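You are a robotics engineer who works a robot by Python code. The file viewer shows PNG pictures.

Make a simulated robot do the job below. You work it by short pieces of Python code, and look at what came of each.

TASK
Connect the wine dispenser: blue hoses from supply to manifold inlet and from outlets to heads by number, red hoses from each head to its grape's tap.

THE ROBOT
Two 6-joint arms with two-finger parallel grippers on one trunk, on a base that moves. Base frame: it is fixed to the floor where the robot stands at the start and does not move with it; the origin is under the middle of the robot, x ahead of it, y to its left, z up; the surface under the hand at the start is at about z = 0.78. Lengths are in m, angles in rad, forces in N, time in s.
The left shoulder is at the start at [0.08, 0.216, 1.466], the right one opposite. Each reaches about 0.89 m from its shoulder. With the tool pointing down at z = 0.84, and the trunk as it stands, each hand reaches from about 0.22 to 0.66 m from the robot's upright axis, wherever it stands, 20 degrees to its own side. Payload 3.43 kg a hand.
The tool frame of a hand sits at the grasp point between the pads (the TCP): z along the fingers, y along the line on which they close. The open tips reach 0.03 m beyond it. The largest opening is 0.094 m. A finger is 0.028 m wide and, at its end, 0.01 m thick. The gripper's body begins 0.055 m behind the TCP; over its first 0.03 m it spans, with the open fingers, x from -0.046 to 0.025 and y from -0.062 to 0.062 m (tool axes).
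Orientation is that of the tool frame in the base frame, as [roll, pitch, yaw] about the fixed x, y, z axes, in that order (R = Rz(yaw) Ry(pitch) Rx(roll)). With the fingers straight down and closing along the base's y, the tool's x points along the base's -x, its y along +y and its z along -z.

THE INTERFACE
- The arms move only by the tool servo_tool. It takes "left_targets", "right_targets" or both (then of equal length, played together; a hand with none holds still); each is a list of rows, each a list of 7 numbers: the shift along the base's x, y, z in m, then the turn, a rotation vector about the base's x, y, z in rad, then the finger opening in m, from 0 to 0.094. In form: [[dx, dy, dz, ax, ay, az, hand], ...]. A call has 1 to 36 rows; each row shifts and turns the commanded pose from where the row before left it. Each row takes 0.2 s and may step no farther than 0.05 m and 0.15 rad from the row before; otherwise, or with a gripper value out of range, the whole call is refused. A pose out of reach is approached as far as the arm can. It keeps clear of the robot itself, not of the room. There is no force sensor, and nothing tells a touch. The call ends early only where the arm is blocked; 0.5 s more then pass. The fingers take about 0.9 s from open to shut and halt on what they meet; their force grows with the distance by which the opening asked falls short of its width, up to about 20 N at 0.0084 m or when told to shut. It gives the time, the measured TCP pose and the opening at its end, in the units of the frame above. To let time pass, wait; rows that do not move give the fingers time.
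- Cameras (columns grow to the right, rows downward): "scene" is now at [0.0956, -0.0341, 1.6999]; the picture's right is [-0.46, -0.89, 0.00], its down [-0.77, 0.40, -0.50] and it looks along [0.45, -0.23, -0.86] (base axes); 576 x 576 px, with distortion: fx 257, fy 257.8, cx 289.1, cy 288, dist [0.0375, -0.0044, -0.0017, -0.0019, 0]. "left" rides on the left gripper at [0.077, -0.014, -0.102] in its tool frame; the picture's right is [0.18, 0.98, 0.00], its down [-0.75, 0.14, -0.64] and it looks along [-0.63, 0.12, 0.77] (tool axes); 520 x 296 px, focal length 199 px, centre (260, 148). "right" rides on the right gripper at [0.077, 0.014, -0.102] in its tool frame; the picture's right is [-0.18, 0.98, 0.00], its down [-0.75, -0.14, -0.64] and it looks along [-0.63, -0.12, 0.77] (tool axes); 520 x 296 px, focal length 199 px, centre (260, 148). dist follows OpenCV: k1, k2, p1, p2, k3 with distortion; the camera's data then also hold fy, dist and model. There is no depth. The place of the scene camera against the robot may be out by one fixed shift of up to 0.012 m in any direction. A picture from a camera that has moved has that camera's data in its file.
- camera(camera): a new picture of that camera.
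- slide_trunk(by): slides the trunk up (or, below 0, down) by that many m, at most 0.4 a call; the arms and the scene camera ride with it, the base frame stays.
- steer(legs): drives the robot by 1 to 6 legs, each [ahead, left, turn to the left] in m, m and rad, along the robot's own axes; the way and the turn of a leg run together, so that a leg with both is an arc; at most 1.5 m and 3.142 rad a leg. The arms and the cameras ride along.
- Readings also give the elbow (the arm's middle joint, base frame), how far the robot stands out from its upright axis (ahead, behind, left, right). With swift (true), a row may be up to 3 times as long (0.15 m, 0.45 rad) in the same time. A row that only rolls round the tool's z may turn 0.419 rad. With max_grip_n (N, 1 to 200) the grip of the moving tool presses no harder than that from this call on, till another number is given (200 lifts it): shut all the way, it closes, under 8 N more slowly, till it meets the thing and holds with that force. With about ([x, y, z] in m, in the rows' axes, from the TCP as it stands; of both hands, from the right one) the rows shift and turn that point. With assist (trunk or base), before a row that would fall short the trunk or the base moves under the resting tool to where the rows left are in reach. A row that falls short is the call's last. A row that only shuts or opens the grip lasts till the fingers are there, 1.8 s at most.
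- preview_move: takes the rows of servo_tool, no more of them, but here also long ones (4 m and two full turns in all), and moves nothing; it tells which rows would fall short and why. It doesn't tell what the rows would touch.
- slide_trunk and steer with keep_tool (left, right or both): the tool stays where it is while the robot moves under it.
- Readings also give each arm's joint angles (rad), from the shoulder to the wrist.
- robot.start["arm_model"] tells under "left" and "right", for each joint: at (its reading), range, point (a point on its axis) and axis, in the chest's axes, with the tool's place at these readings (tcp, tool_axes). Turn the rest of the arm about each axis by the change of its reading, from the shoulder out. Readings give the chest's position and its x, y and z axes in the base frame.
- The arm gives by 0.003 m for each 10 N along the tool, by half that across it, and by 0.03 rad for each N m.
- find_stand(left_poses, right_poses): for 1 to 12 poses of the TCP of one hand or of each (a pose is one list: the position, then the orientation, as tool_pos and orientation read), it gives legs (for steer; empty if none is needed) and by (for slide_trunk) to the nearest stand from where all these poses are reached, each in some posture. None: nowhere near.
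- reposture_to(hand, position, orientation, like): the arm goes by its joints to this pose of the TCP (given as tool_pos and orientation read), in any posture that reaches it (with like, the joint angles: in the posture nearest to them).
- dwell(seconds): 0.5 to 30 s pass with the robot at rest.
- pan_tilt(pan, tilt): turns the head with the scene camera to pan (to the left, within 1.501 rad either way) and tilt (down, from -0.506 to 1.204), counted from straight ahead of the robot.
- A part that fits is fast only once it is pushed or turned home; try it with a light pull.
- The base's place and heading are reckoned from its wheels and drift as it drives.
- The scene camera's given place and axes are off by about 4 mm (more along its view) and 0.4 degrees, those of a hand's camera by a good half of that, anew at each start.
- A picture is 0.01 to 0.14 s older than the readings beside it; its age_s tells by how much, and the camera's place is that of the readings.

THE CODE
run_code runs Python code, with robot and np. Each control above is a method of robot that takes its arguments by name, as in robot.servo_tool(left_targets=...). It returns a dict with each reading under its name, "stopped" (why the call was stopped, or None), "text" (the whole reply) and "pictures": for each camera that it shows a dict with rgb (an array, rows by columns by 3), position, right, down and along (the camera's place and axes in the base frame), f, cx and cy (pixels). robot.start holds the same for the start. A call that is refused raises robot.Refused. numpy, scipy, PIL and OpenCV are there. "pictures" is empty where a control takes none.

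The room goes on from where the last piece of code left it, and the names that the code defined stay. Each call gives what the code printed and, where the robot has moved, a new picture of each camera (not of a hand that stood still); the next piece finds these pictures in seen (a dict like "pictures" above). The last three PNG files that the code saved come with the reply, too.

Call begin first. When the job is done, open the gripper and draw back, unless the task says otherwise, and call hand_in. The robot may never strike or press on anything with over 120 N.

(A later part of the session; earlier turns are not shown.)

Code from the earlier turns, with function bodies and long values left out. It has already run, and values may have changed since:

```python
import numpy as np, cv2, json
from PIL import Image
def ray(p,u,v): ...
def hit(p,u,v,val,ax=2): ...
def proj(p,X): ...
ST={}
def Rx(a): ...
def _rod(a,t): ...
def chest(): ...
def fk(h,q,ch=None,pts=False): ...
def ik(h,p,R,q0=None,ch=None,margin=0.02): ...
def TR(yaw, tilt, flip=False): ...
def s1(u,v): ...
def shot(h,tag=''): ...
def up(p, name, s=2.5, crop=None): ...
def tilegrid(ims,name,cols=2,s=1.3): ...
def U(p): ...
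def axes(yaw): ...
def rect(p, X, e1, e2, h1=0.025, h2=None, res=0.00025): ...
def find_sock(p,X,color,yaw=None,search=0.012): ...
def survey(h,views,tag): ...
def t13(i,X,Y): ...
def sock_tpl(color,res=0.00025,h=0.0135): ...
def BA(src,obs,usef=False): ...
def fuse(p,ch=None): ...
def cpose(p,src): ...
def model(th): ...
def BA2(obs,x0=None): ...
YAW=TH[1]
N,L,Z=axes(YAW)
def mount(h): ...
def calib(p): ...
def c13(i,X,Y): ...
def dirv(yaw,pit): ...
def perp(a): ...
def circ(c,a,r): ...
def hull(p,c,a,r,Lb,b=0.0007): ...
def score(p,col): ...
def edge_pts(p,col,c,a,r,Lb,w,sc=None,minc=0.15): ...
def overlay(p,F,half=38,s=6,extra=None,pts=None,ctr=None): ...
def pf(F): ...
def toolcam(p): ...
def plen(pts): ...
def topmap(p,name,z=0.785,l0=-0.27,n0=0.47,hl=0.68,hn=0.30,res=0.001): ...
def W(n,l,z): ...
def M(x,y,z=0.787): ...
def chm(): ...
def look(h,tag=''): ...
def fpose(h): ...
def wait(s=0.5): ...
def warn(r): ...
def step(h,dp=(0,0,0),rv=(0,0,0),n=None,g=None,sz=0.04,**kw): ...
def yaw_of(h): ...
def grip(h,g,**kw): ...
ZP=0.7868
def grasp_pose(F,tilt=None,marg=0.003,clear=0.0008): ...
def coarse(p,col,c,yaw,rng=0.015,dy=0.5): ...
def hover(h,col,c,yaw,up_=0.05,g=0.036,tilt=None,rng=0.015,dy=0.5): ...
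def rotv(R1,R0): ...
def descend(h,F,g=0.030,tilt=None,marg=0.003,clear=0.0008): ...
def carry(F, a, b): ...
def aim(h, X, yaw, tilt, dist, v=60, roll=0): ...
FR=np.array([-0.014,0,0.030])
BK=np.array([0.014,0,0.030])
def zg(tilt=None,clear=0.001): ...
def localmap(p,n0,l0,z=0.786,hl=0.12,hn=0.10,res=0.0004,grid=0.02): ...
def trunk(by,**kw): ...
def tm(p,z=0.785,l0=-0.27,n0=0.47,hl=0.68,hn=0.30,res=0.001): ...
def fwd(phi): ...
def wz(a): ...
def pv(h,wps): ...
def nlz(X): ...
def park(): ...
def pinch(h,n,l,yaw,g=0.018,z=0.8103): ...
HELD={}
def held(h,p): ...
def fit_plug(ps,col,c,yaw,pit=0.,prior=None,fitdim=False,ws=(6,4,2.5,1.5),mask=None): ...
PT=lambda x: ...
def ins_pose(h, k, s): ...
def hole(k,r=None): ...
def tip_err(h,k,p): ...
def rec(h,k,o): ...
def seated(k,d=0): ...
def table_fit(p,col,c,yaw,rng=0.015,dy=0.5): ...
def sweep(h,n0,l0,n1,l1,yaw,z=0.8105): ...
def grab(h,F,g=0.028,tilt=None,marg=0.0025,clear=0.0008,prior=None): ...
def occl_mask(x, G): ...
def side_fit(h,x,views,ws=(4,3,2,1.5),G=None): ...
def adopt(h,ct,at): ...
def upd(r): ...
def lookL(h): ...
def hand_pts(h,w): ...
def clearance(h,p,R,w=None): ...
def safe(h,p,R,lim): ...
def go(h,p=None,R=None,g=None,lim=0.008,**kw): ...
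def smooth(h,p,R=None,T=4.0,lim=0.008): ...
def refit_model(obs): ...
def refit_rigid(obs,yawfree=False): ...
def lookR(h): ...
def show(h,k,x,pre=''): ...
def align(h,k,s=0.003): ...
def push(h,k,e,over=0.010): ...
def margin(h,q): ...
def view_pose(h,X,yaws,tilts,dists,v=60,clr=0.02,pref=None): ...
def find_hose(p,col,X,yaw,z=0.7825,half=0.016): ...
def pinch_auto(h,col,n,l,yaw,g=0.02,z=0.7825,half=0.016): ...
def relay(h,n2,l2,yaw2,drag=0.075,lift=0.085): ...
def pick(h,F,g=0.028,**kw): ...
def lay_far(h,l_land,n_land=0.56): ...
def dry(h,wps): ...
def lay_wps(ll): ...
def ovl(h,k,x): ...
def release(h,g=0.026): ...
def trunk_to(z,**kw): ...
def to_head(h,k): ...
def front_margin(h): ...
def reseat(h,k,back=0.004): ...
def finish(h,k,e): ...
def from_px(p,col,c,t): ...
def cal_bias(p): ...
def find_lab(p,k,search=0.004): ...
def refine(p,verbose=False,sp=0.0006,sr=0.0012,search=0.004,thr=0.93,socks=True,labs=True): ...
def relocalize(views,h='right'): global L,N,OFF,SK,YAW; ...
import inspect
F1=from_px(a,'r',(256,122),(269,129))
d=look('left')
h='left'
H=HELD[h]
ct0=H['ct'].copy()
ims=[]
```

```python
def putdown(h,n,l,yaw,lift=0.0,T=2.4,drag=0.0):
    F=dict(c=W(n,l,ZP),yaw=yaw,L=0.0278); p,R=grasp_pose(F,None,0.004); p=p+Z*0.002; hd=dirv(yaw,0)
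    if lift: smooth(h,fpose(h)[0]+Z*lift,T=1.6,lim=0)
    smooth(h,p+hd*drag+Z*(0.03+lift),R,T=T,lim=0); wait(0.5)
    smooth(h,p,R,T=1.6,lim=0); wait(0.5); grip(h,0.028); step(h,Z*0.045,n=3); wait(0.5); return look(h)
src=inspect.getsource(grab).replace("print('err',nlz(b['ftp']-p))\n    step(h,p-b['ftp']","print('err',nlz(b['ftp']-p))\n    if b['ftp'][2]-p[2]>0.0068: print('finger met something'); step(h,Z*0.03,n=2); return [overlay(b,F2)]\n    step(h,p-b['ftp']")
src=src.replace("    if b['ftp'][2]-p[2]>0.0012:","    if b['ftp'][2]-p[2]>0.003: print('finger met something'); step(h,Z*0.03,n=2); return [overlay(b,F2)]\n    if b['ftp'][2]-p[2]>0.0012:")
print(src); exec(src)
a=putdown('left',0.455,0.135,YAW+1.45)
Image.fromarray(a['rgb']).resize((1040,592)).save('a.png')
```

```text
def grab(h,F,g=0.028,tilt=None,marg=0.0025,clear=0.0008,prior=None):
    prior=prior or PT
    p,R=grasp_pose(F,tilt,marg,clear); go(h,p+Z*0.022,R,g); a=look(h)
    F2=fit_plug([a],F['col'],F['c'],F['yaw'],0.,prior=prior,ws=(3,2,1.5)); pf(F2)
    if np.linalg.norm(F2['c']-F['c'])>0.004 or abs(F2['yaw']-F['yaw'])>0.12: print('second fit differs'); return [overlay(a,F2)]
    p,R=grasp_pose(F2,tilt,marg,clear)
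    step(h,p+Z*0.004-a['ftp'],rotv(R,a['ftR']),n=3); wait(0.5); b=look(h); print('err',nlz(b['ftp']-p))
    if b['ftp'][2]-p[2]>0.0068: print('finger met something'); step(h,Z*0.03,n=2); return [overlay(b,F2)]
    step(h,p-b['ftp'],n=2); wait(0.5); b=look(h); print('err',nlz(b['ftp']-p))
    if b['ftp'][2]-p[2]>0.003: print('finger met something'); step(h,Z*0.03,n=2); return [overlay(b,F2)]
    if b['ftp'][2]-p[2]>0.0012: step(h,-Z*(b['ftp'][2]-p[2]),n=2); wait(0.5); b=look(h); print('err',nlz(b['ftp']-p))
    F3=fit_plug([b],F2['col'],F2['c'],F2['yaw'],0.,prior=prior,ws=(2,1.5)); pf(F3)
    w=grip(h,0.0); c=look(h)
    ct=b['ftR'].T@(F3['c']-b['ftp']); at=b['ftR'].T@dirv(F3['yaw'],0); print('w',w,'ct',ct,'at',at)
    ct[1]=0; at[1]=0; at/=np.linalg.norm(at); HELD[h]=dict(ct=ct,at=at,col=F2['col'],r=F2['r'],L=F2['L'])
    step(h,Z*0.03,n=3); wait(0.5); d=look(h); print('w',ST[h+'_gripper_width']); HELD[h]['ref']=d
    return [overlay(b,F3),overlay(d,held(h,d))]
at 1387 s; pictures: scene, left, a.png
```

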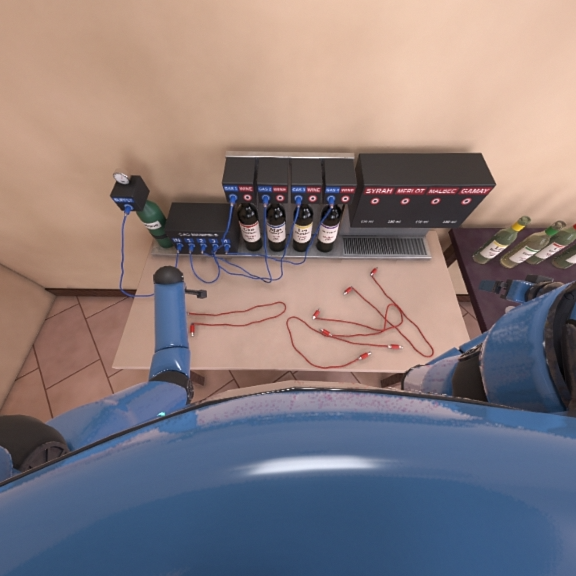

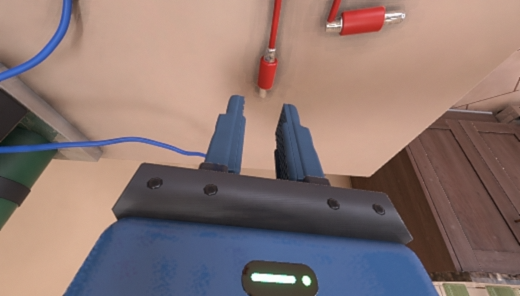

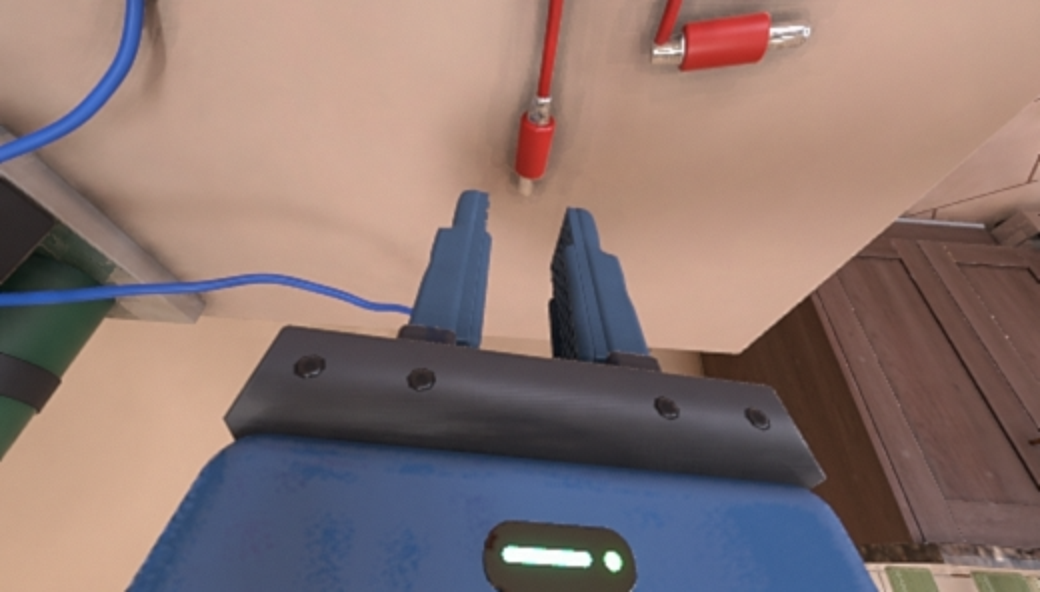

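```python
G=from_px(a,'r',(363,22),(403,17)); im0=overlay(a,G,55,6)
F=from_px(a,'r',(267,73),(263,95))
ims=pick('left',F,g=0.028,marg=0.004)
Image.fromarray(np.hstack(ims)).save('a.png'); Image.fromarray(im0).save('b.png'); print(HELD['left']['ct'],HELD['left']['at'],front_margin('left'))
```

```text
c [0.3994 0.0148 0.7868] yaw -3.103 pit 0.000 r 0.0073 L 0.0278 n 111 med 0.22
c [0.4671 0.0499 0.7868] yaw 1.320 pit -0.002 r 0.0073 L 0.0278 n 77 med 0.26
c [0.4673 0.0492 0.7868] yaw 1.332 pit -0.002 r 0.0073 L 0.0278 n 72 med 0.25
c [0.4682 0.0494 0.7868] yaw 1.324 pit -0.002 r 0.0073 L 0.0278 n 73 med 0.32
err [-0.0028 -0.0006  0.0042]
err [ 0.0007 -0.001   0.0007]
c [0.467  0.0499 0.7868] yaw 1.318 pit -0.004 r 0.0073 L 0.0278 n 73 med 0.36
w 0.0136 ct [-0.0048  0.0019  0.0298] at [-0.9549 -0.0111  0.2969]
w 0.0136
[-0.0044  0.      0.029 ] [-0.9549  0.      0.2969] 0.004480251897976838
at 1395 s; pictures: scene, left, a.png, b.png
```

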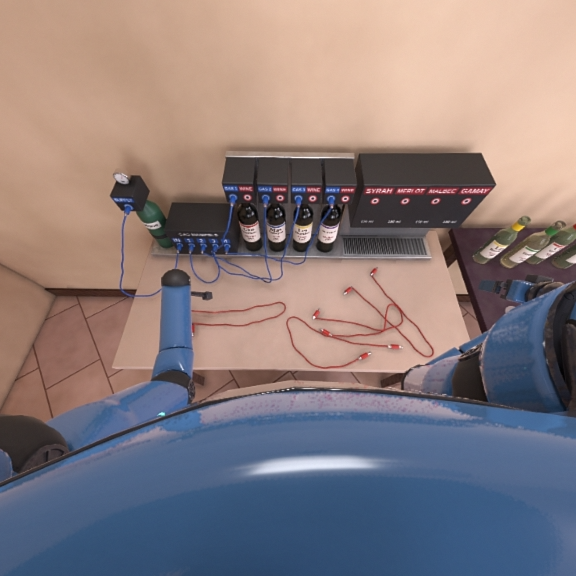

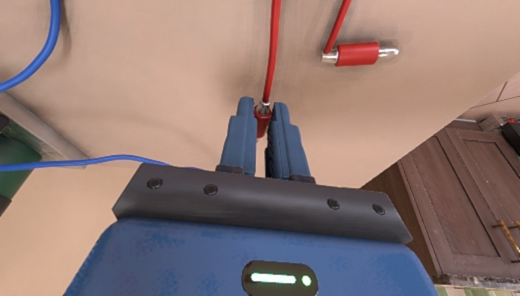

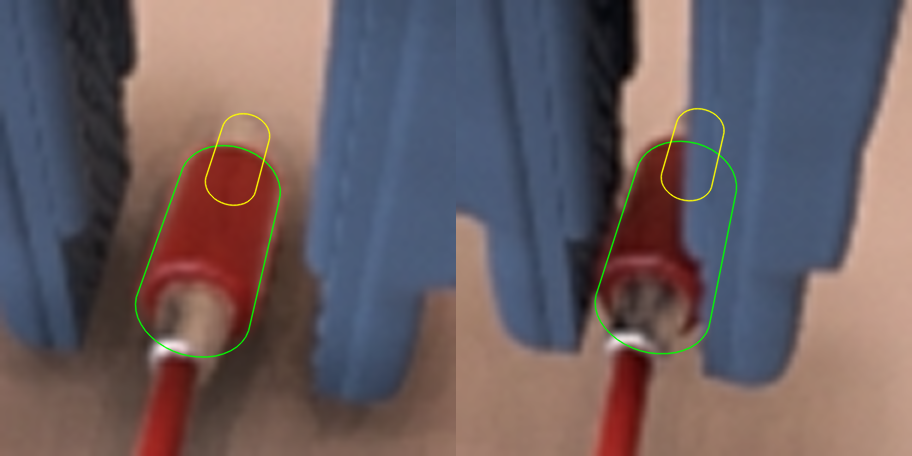

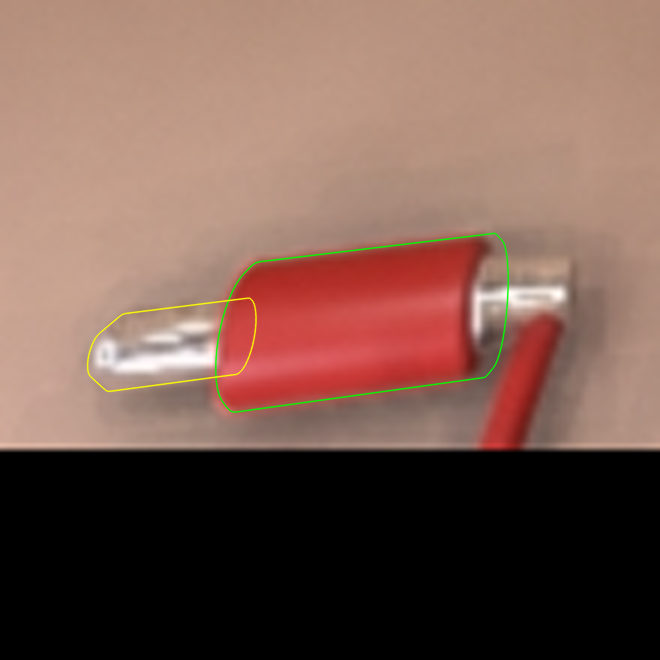

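```python
h='left'
p,R=fpose(h); smooth(h,W(0.49,0.06,0.93),TR(YAW+0.9,0.4),T=2.4,lim=0)
x,e=to_head(h,'W1')
Image.fromarray(ovl(h,'W1',x)).save('a.png')
```

```text
chest z 1.501 [-0.835, 0.005]
 tip [-21.8  -1.4   1.1] ang [ 0.001 -0.002] nob 3 w 0.0136
 tip [-12.6  -0.9   0. ] ang [ 0.001 -0.001] nob 3 w 0.0136
 tip [-3.2  0.5 -0.2] ang [ 0.001 -0.002] nob 3 w 0.0136
at 1411 s; pictures: scene, right, left, a.png
```

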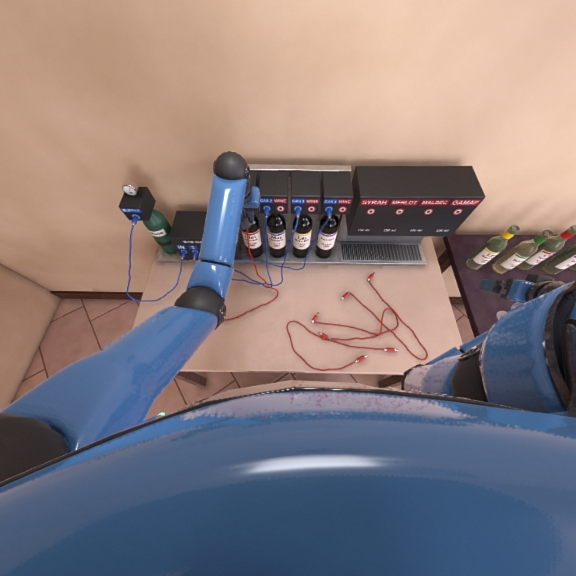

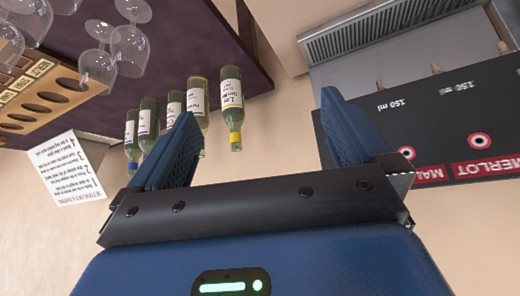

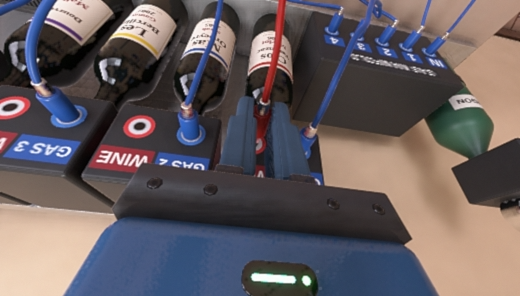

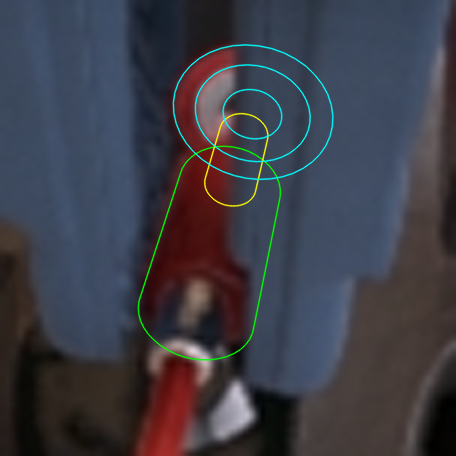

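```python
ok,ims=finish(h,'W1',e); Image.fromarray(np.hstack(ims)).save('a.png'); print(ok)
```

```text
cmd 3.0 lean -0.1 tip [2.1 0.2 0.6] ang [ 0.001 -0.002] nob 4 w 0.0136
cmd 7.5 lean -0.3 tip [ 5.1 -0.2 -0.5] ang [ 0.001 -0.007] nob 4 w 0.0136
cmd 16.0 lean -2.1 tip [10.  -0.  -0.4] ang [-0.001 -0.015] nob 3 w 0.0136
cmd 25.0 lean -4.7 tip [14.9 -0.1 -0.6] ang [ 0.001 -0.02 ] nob 3 w 0.0136
cmd 10.9 lean 2.1 tip [14.8  0.  -0.3] ang [-0.002  0.005] nob 3 w 0.0136
cmd 20.9 lean -2.5 tip [14.7  0.1 -0.3] ang [ 0.002 -0.013] nob 3 w 0.0136
cmd 15.4 lean -0.6 tip [14.3  0.3  0.1] ang [ 0.002 -0.003] nob 3 w 0.0136
OK front margin 4.5
True
at 1425 s; pictures: scene, left, a.png
```

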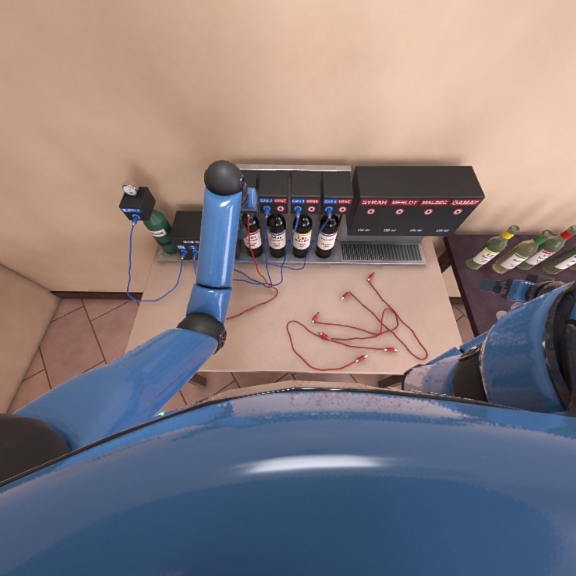

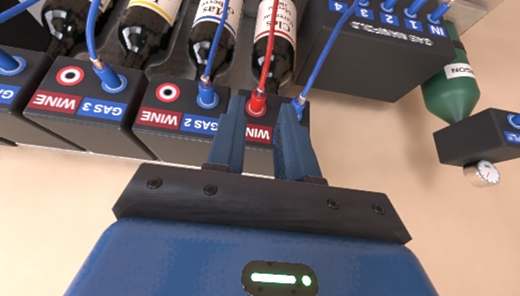

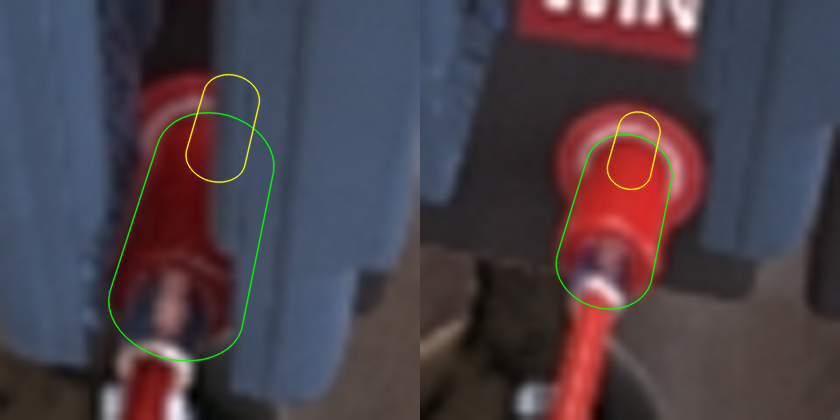

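```python
h='left'
smooth(h,W(0.52,-0.08,1.10),TR(YAW+0.2,0.55),T=2.0)
smooth(h,W(0.42,0.06,0.93),TR(YAW+1.5,0.25),T=2.6); wait(0.5)
a=look(h); S=look('scene'); Image.fromarray(tm(S)).save('b.png'); Image.fromarray(a['rgb']).resize((1040,592)).save('a.png')
```

```text
at 1433 s; pictures: scene, left, b.png, a.png
```

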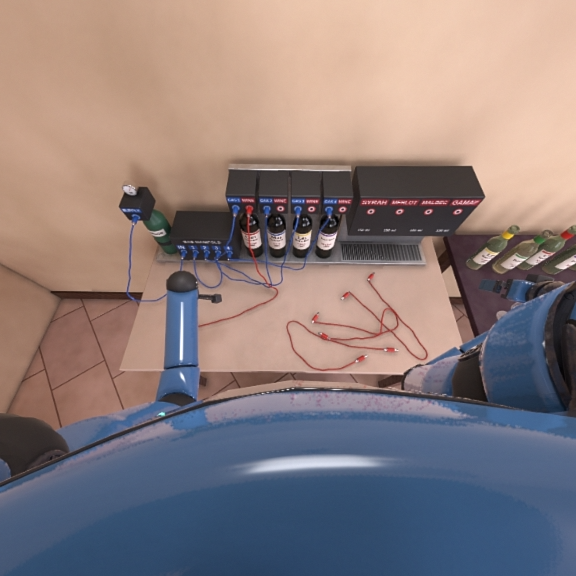

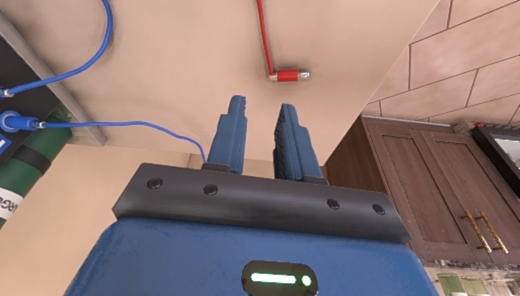

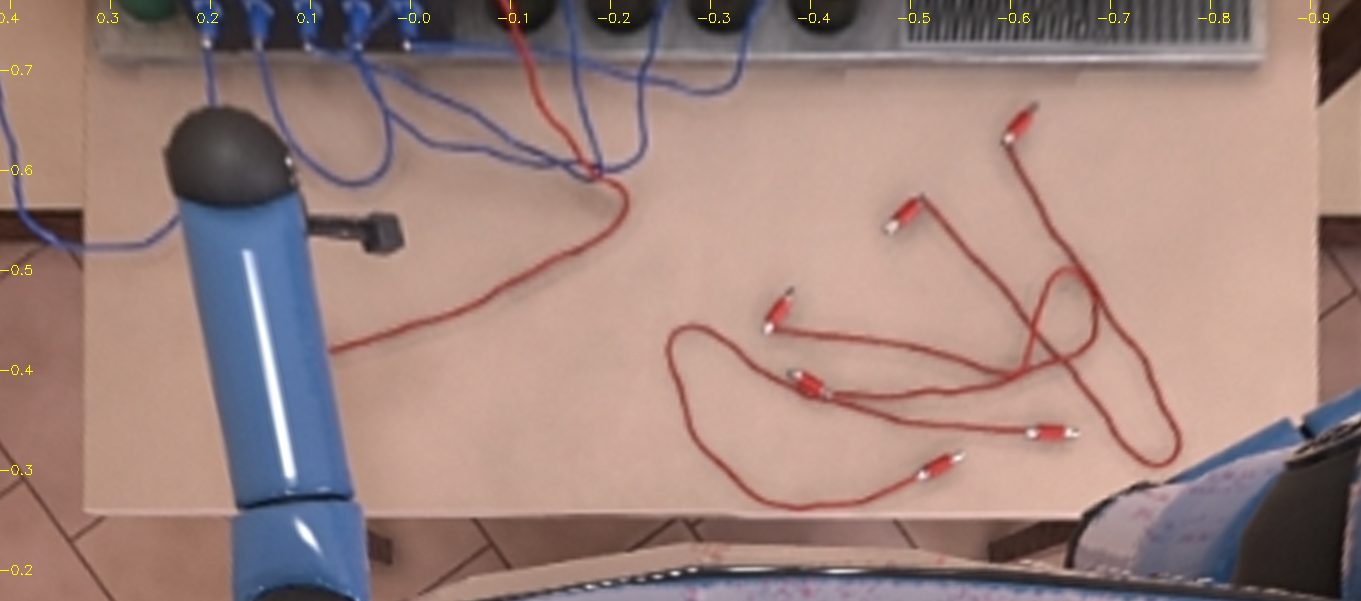

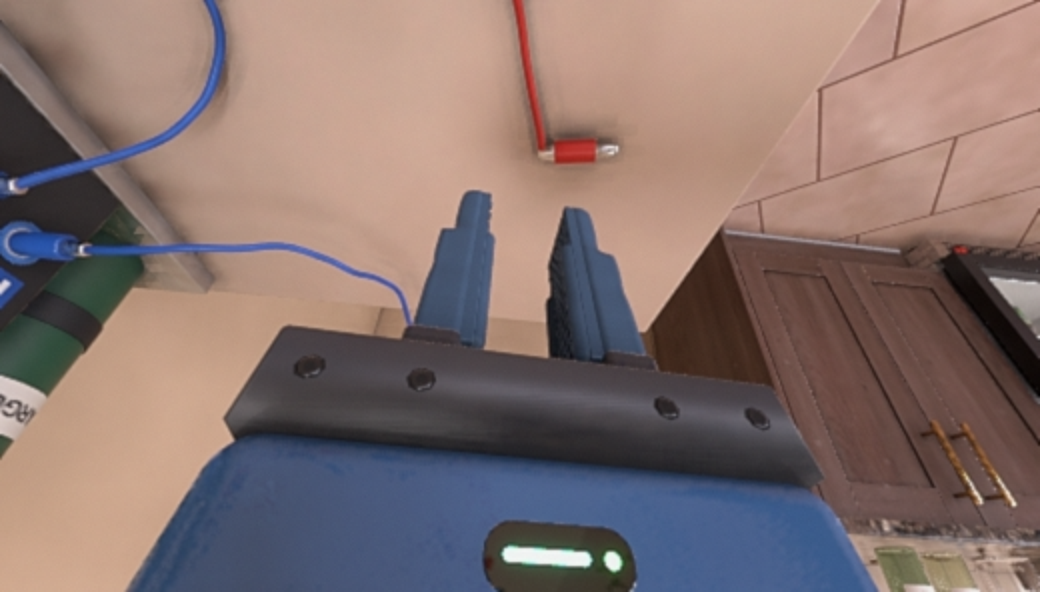

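```python
X=hit(a,268,55,0.7825); X2=hit(a,263,25,0.7825); T=hit(a,271,74,0.7825); print(nlz(X),nlz(X2),nlz(T))
d=(T-X2); yw=np.arctan2(d[1],d[0]); P=T-d/np.linalg.norm(d)*0.04; print(yw-YAW,nlz(P))
hd=dirv(YAW-1.0,0); P2=W(0.50,-0.26,0.8125)
dry('left',[(W(P@N,P@L,0.865),TR(yw,0)),(W(P@N,P@L,0.81),TR(yw,0)),(W(P@N,P@L,0.895),TR(yw,0)),(P2+hd*0.075+Z*0.085,TR(YAW-1.0,0)),(P2,TR(YAW-1.0,0))])
```

```text
[0.4148 0.0846 0.7825] [0.4248 0.0523 0.7825] [0.4072 0.1097 0.7825]
1.8684321589420074 [0.419  0.0715 0.7825]
wp 3 1 0.0057 [-0.6656  0.8499  0.      0.2178 -0.0001 -1.0586 -0.4965]
wp 4 0.25 0.0052 [-0.6493  0.8111  0.      0.2178 -0.0001 -1.0207 -0.5128]
wp 4 0.5 0.0058 [-0.6319  0.7722  0.      0.2179 -0.0001 -0.981  -0.5302]
wp 4 0.75 0.0074 [-0.6135  0.7332  0.      0.2178 -0.0001 -0.9399 -0.5486]
wp 4 1 0.0101 [-0.5939  0.6944  0.      0.2178 -0.0001 -0.8975 -0.5682]
at 1433 s; pictures: none, as the robot has not moved
```

```python
h='left'; trunk_to(1.44,keep_tool='both')
dry('left',[(W(P@N,P@L,0.865),TR(yw,0)),(W(P@N,P@L,0.81),TR(yw,0)),(W(P@N,P@L,0.895),TR(yw,0)),(P2+hd*0.075+Z*0.085,TR(YAW-1.0,0)),(P2,TR(YAW-1.0,0))])
X,y=pinch_auto(h,'r',P@N,P@L,yw)
relay(h,0.50,-0.26,YAW-1.0)
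a=look(h); S=look('scene'); Image.fromarray(tm(S)).save('b.png'); Image.fromarray(a['rgb']).resize((1040,592)).save('a.png')
```

```text
chest z 1.4425 [-0.773, 0.067]
hose [0.4194 0.0716 0.7825] yaw 1.74 score 0.88 dev 0.0
w 0.0041
Traceback (most recent call last):
  File "code133", line 4, in <module>
    relay(h,0.50,-0.26,YAW-1.0)
    ~~~~~^^^^^^^^^^^^^^^^^^^^^^
  File "code87", line 17, in relay
    smooth(h,P+hd*drag+Z*lift,TR(yaw2,0),T=2.4); wait(0.5)
    ~~~~~~^^^^^^^^^^^^^^^^^^^^^^^^^^^^^^^^^^^^^
  File "code66", line 25, in smooth
    safe(h,p,fpose(h)[1] if R is None else R,lim); return _smooth(h,p,R,T)
                                                          ~~~~~~~^^^^^^^^^
  File "code50", line 4, in smooth
    n=int(max(round(T/0.2),np.ceil(np.linalg.norm(dp)*1.9/0.048),np.ceil(np.linalg.norm(rv)*1.9/0.14))); assert n<=36
                                                                                                                ^^^^^
AssertionError
at 1443 s; pictures: scene, left
```

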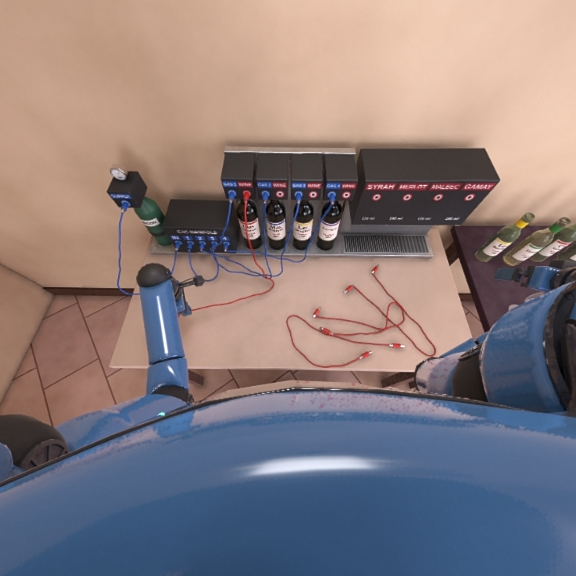

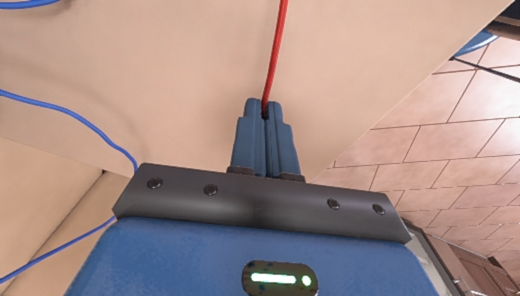

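```python
smooth(h,W(0.42,-0.10,0.90),TR(YAW+0.4,0),T=2.4)
relay(h,0.50,-0.26,YAW-1.0,lift=0.085) if False else None
def lay(h,n2,l2,yaw2,drag=0.075,lift=0.085):
    hd=dirv(yaw2,0); P=W(n2,l2,0.8125)
    smooth(h,P+hd*drag+Z*lift,TR(yaw2,0),T=2.4); wait(0.5)
    smooth(h,P+hd*(drag-0.01)+Z*0.045,T=1.2); smooth(h,P,T=2.4,lim=0)
    grip(h,0.026); step(h,Z*0.05,n=2); wait(0.5)
lay(h,0.50,-0.26,YAW-1.0)
a=look(h); S=look('scene'); Image.fromarray(tm(S)).save('b.png'); Image.fromarray(a['rgb']).resize((1040,592)).save('a.png')
```

```text
at 1466 s; pictures: scene, left, b.png, a.png
```

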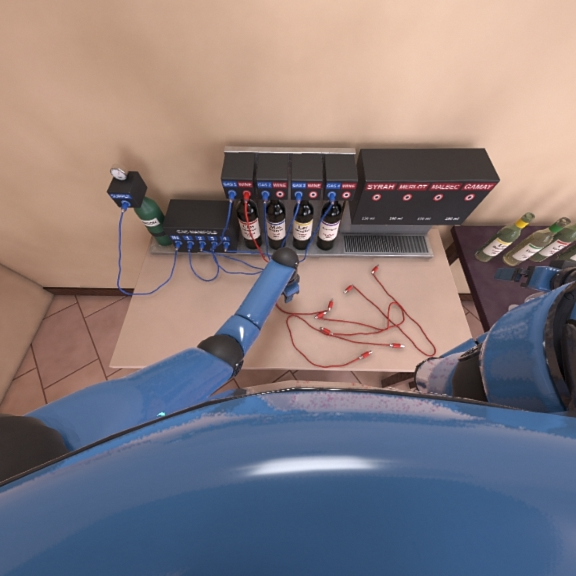

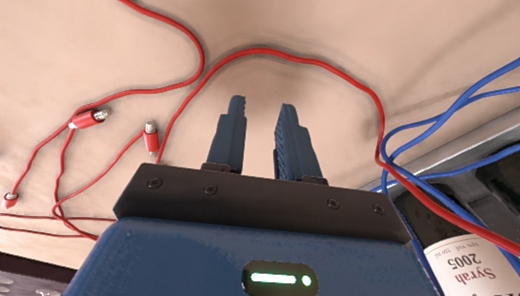

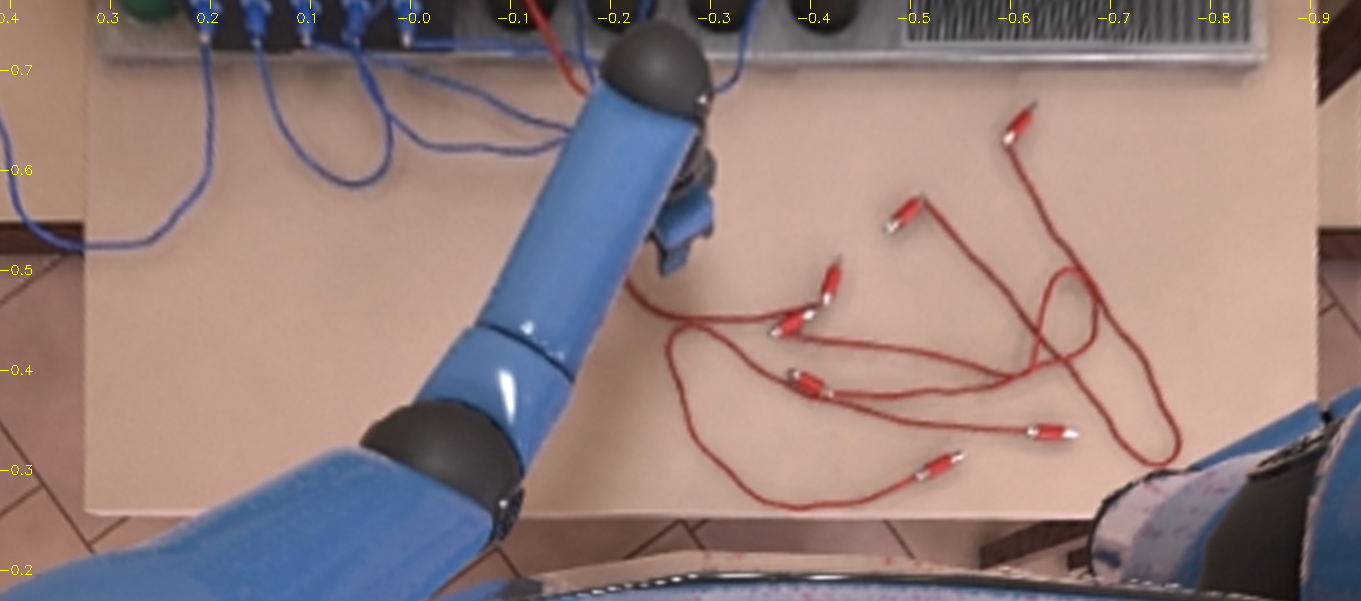

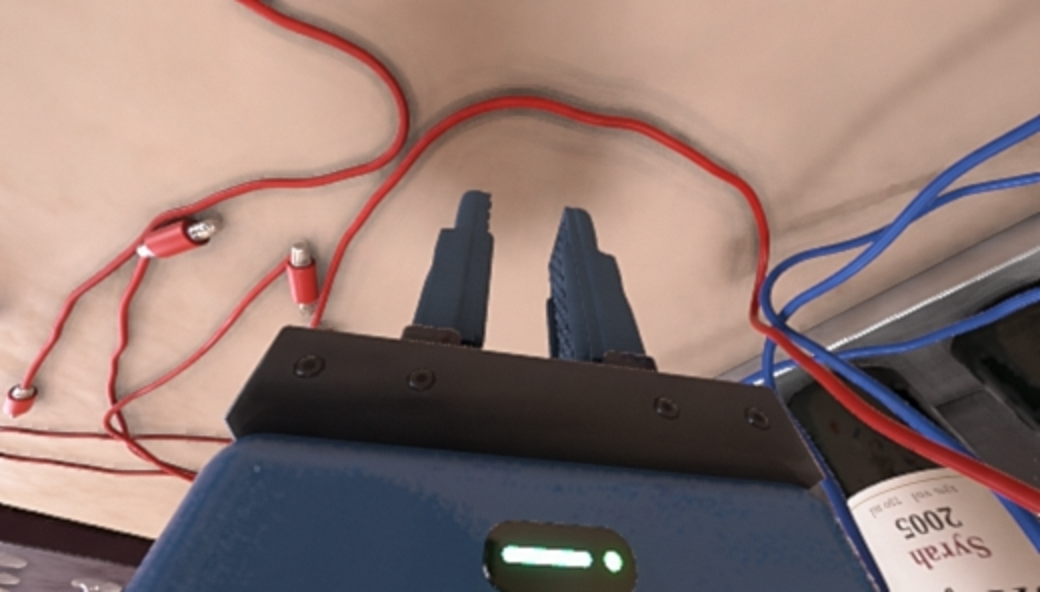

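```python
smooth('left',W(0.46,-0.12,0.95),TR(YAW-0.4,0.3),T=1.6); smooth('left',W(0.43,0.16,1.0),TR(YAW+0.2,0.55),T=2.0)
h='right'; c=W(0.485,-0.42,ZP)
dry(h,[(W(0.47,-0.6,0.98),TR(YAW-0.3,0.5)),(c+Z*0.08,TR(YAW-0.25,0.3))])
smooth(h,W(0.47,-0.6,0.98),TR(YAW-0.3,0.5),T=2.0)
F,a=hover(h,'r',c,YAW-0.25,g=0.034)
Image.fromarray(a['rgb']).resize((1040,592)).save('a.png'); Image.fromarray(overlay(a,F,50,6)).save('b.png')
```

```text
c [ 0.4129 -0.5012  0.7868] yaw -0.453 pit -0.002 r 0.0073 L 0.0278 n 69 med 0.24
at 1478 s; pictures: scene, right, left, a.png, b.png
```

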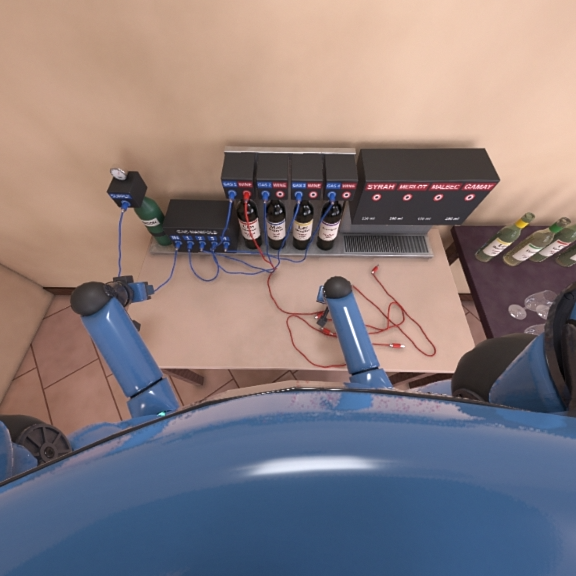

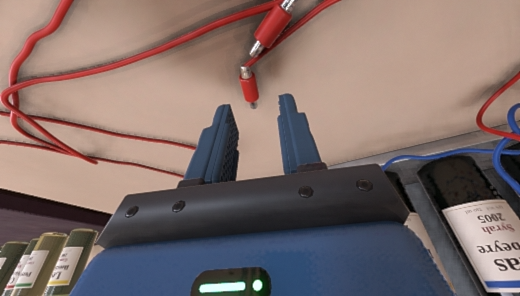

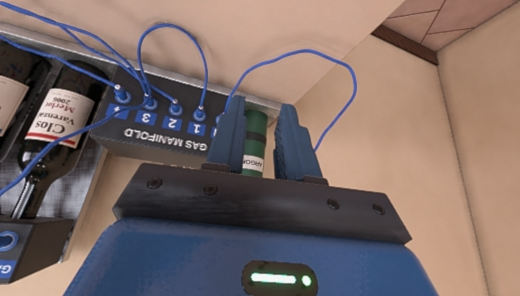

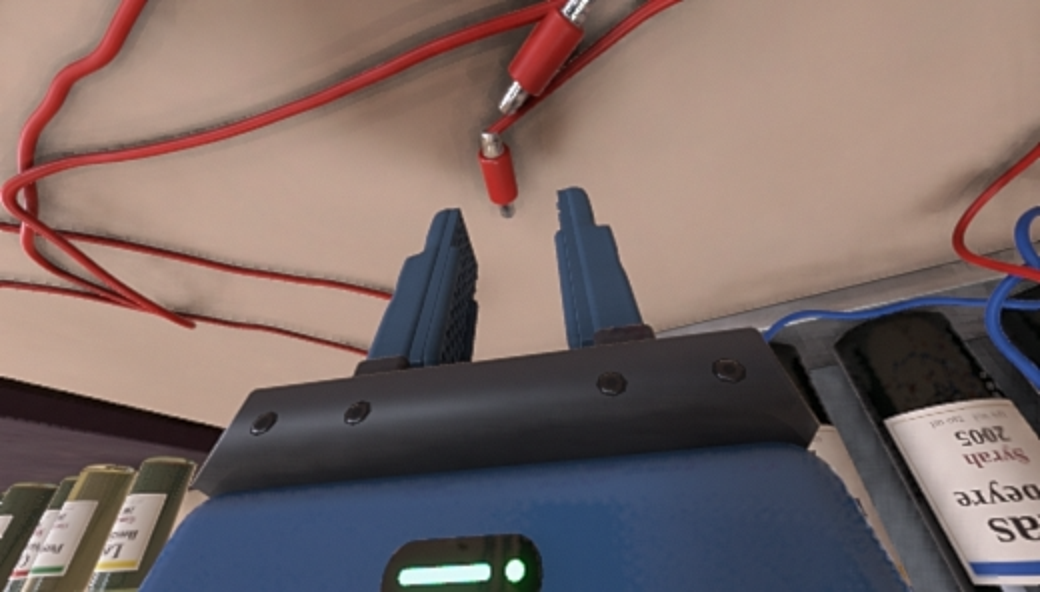

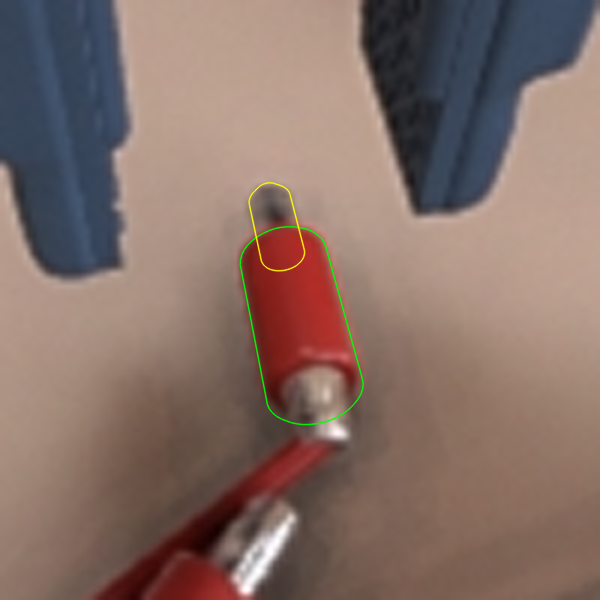

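```python
print(FR,BK)
def foot(a,F,g=0.028,marg=0.004,sz=60,sc=6):
    p,R=grasp_pose(F,None,marg); im=cv2.resize(a['rgb'],None,fx=sc,fy=sc,interpolation=cv2.INTER_CUBIC)
    for s in(1,-1):
        Q=[p+R@(K+np.array([0,s*y,0])) for K,y in((FR,g/2),(FR,g/2+0.01),(BK,g/2+0.01),(BK,g/2))]
        Q=np.array([[q[0],q[1],0.783] for q in Q]); uv=np.array([proj(a,q) for q in Q]).reshape(-1,2)
        cv2.polylines(im,[((uv+0.5)*sc-0.5).astype(np.int32)],True,(0,255,255),1)
    u,v=np.array(proj(a,F['c'])).ravel()[:2]; u0=int(max(0,(u-sz)*sc)); v0=int(max(0,(v-sz)*sc))
    return im[v0:v0+2*sz*sc,u0:u0+2*sz*sc]
Image.fromarray(foot(a,F)).save('a.png')
```

```text
[-0.014  0.     0.03 ] [0.014 0.    0.03 ]
at 1478 s; pictures: a.png
```

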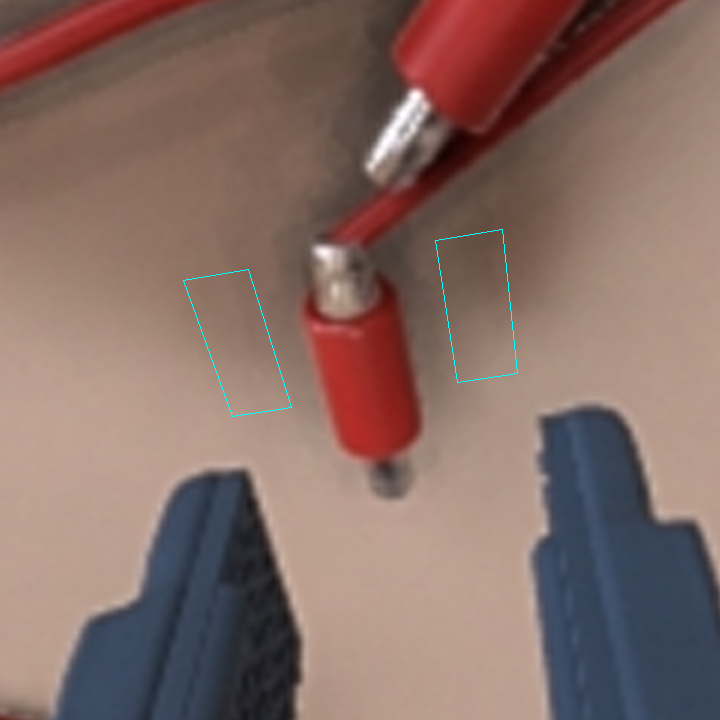

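```python
ims=pick(h,F,g=0.028,marg=0.004)
Image.fromarray(np.hstack(ims)).save('a.png'); print(HELD[h]['ct'],HELD[h]['at'],front_margin(h))
```

```text
c [ 0.4123 -0.5011  0.7868] yaw -0.450 pit -0.002 r 0.0073 L 0.0278 n 73 med 0.25
c [ 0.4122 -0.5012  0.7868] yaw -0.451 pit -0.004 r 0.0073 L 0.0278 n 76 med 0.29
err [-0.0017 -0.0006  0.0047]
err [-0.0004  0.0001 -0.0001]
c [ 0.4127 -0.5018  0.7868] yaw -0.443 pit -0.005 r 0.0073 L 0.0278 n 76 med 0.26
w 0.0139 ct [-0.0052 -0.0004  0.0291] at [-0.9562  0.0056  0.2927]
w 0.0139
[-0.0044 -0.0004  0.0276] [-0.9562  0.      0.2927] 0.004050009069726646
at 1486 s; pictures: scene, right, a.png
```

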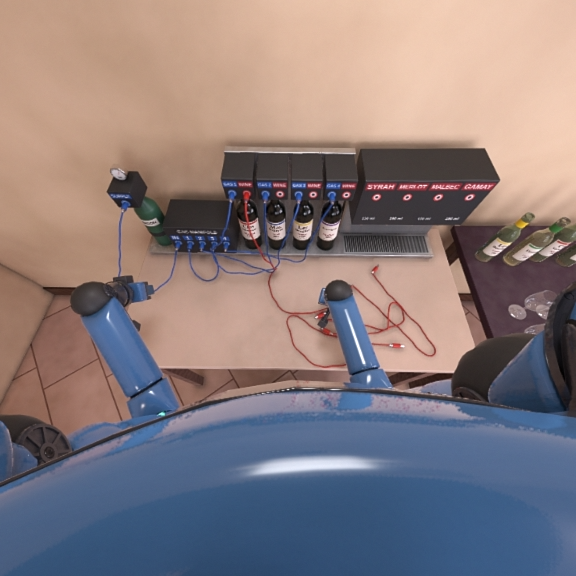

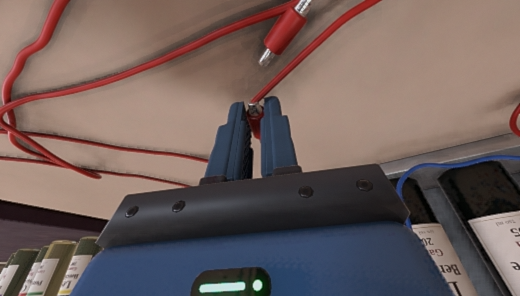

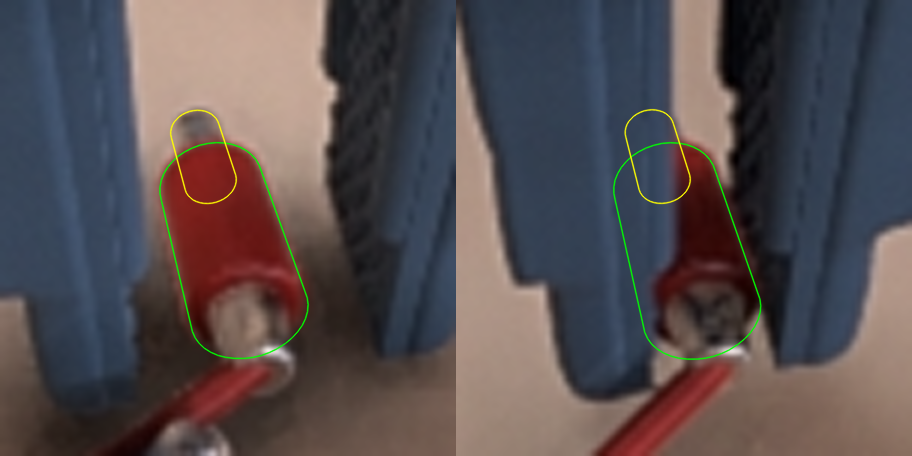

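```python
smooth(h,W(0.50,-0.44,0.96),TR(YAW,0.4),T=2.0,lim=0); wait(0.5)
S=look('scene'); a=look(h)
def hitn(p,u,v,n):
    o,d=ray(p,u,v); return o+d*(n-o@N)/(d@N)
Image.fromarray(S['rgb'][140:270,210:510]).resize((1500,650),Image.LANCZOS).save('b.png')
Image.fromarray(a['rgb'][::-1,::-1]).resize((1560,888),Image.LANCZOS).save('a.png')
for z in (1.14,1.16,1.18,1.2): print(z,proj(S,W(0.707,-0.7,z)),proj(S,W(0.707,-0.2,z)))
```

```text
1.14 [441.102  185.6835] [266.8876 185.2187]
1.16 [444.9773 179.7896] [266.3242 179.4097]
1.18 [449.0606 173.582 ] [265.7305 173.2979]
1.2 [453.3692 167.0346] [265.104  166.8583]
at 1489 s; pictures: scene, right, b.png, a.png
```

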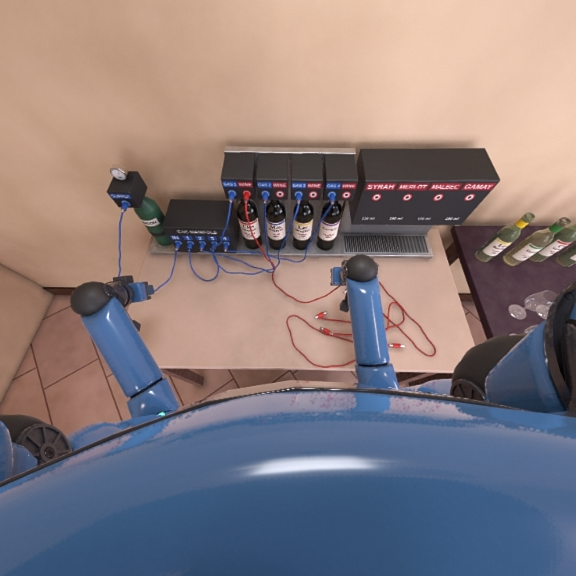

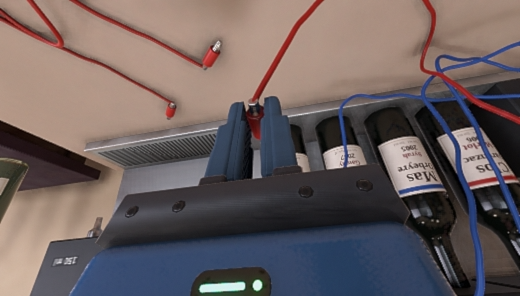

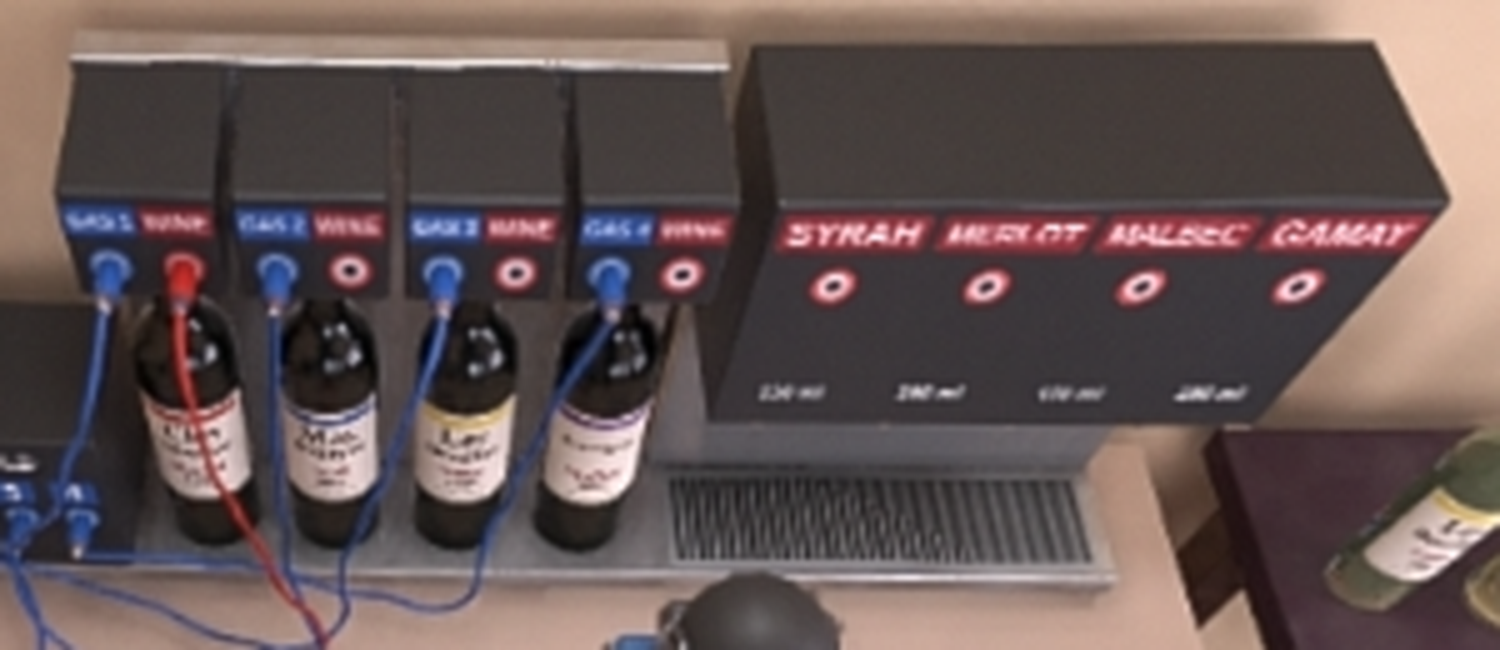

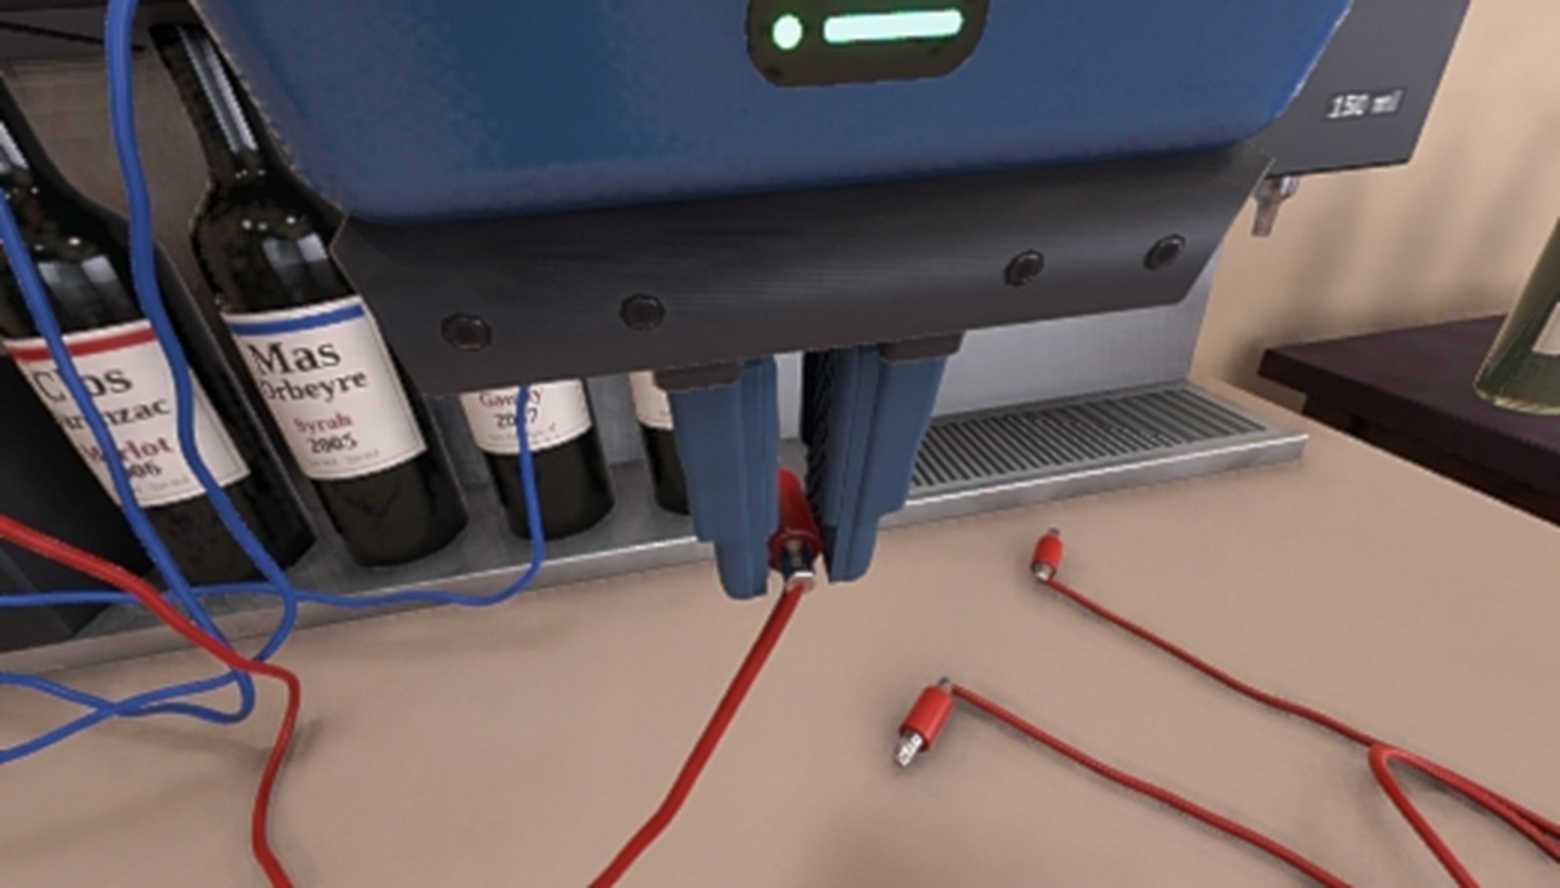

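```python
x,e=to_head(h,'ME')
Image.fromarray(ovl(h,'ME',x)).save('a.png')
```

```text
chest z 1.503 [-0.835, 0.005]
 tip [-21.8  -1.6   1. ] ang [ 0.002 -0.004] nob 5 w 0.0139
 tip [-13.    0.5  -0. ] ang [ 0.002 -0.004] nob 5 w 0.0139
 tip [-2.4  0.8  0.3] ang [ 0.002 -0.004] nob 5 w 0.0139
at 1503 s; pictures: scene, right, left, a.png
```

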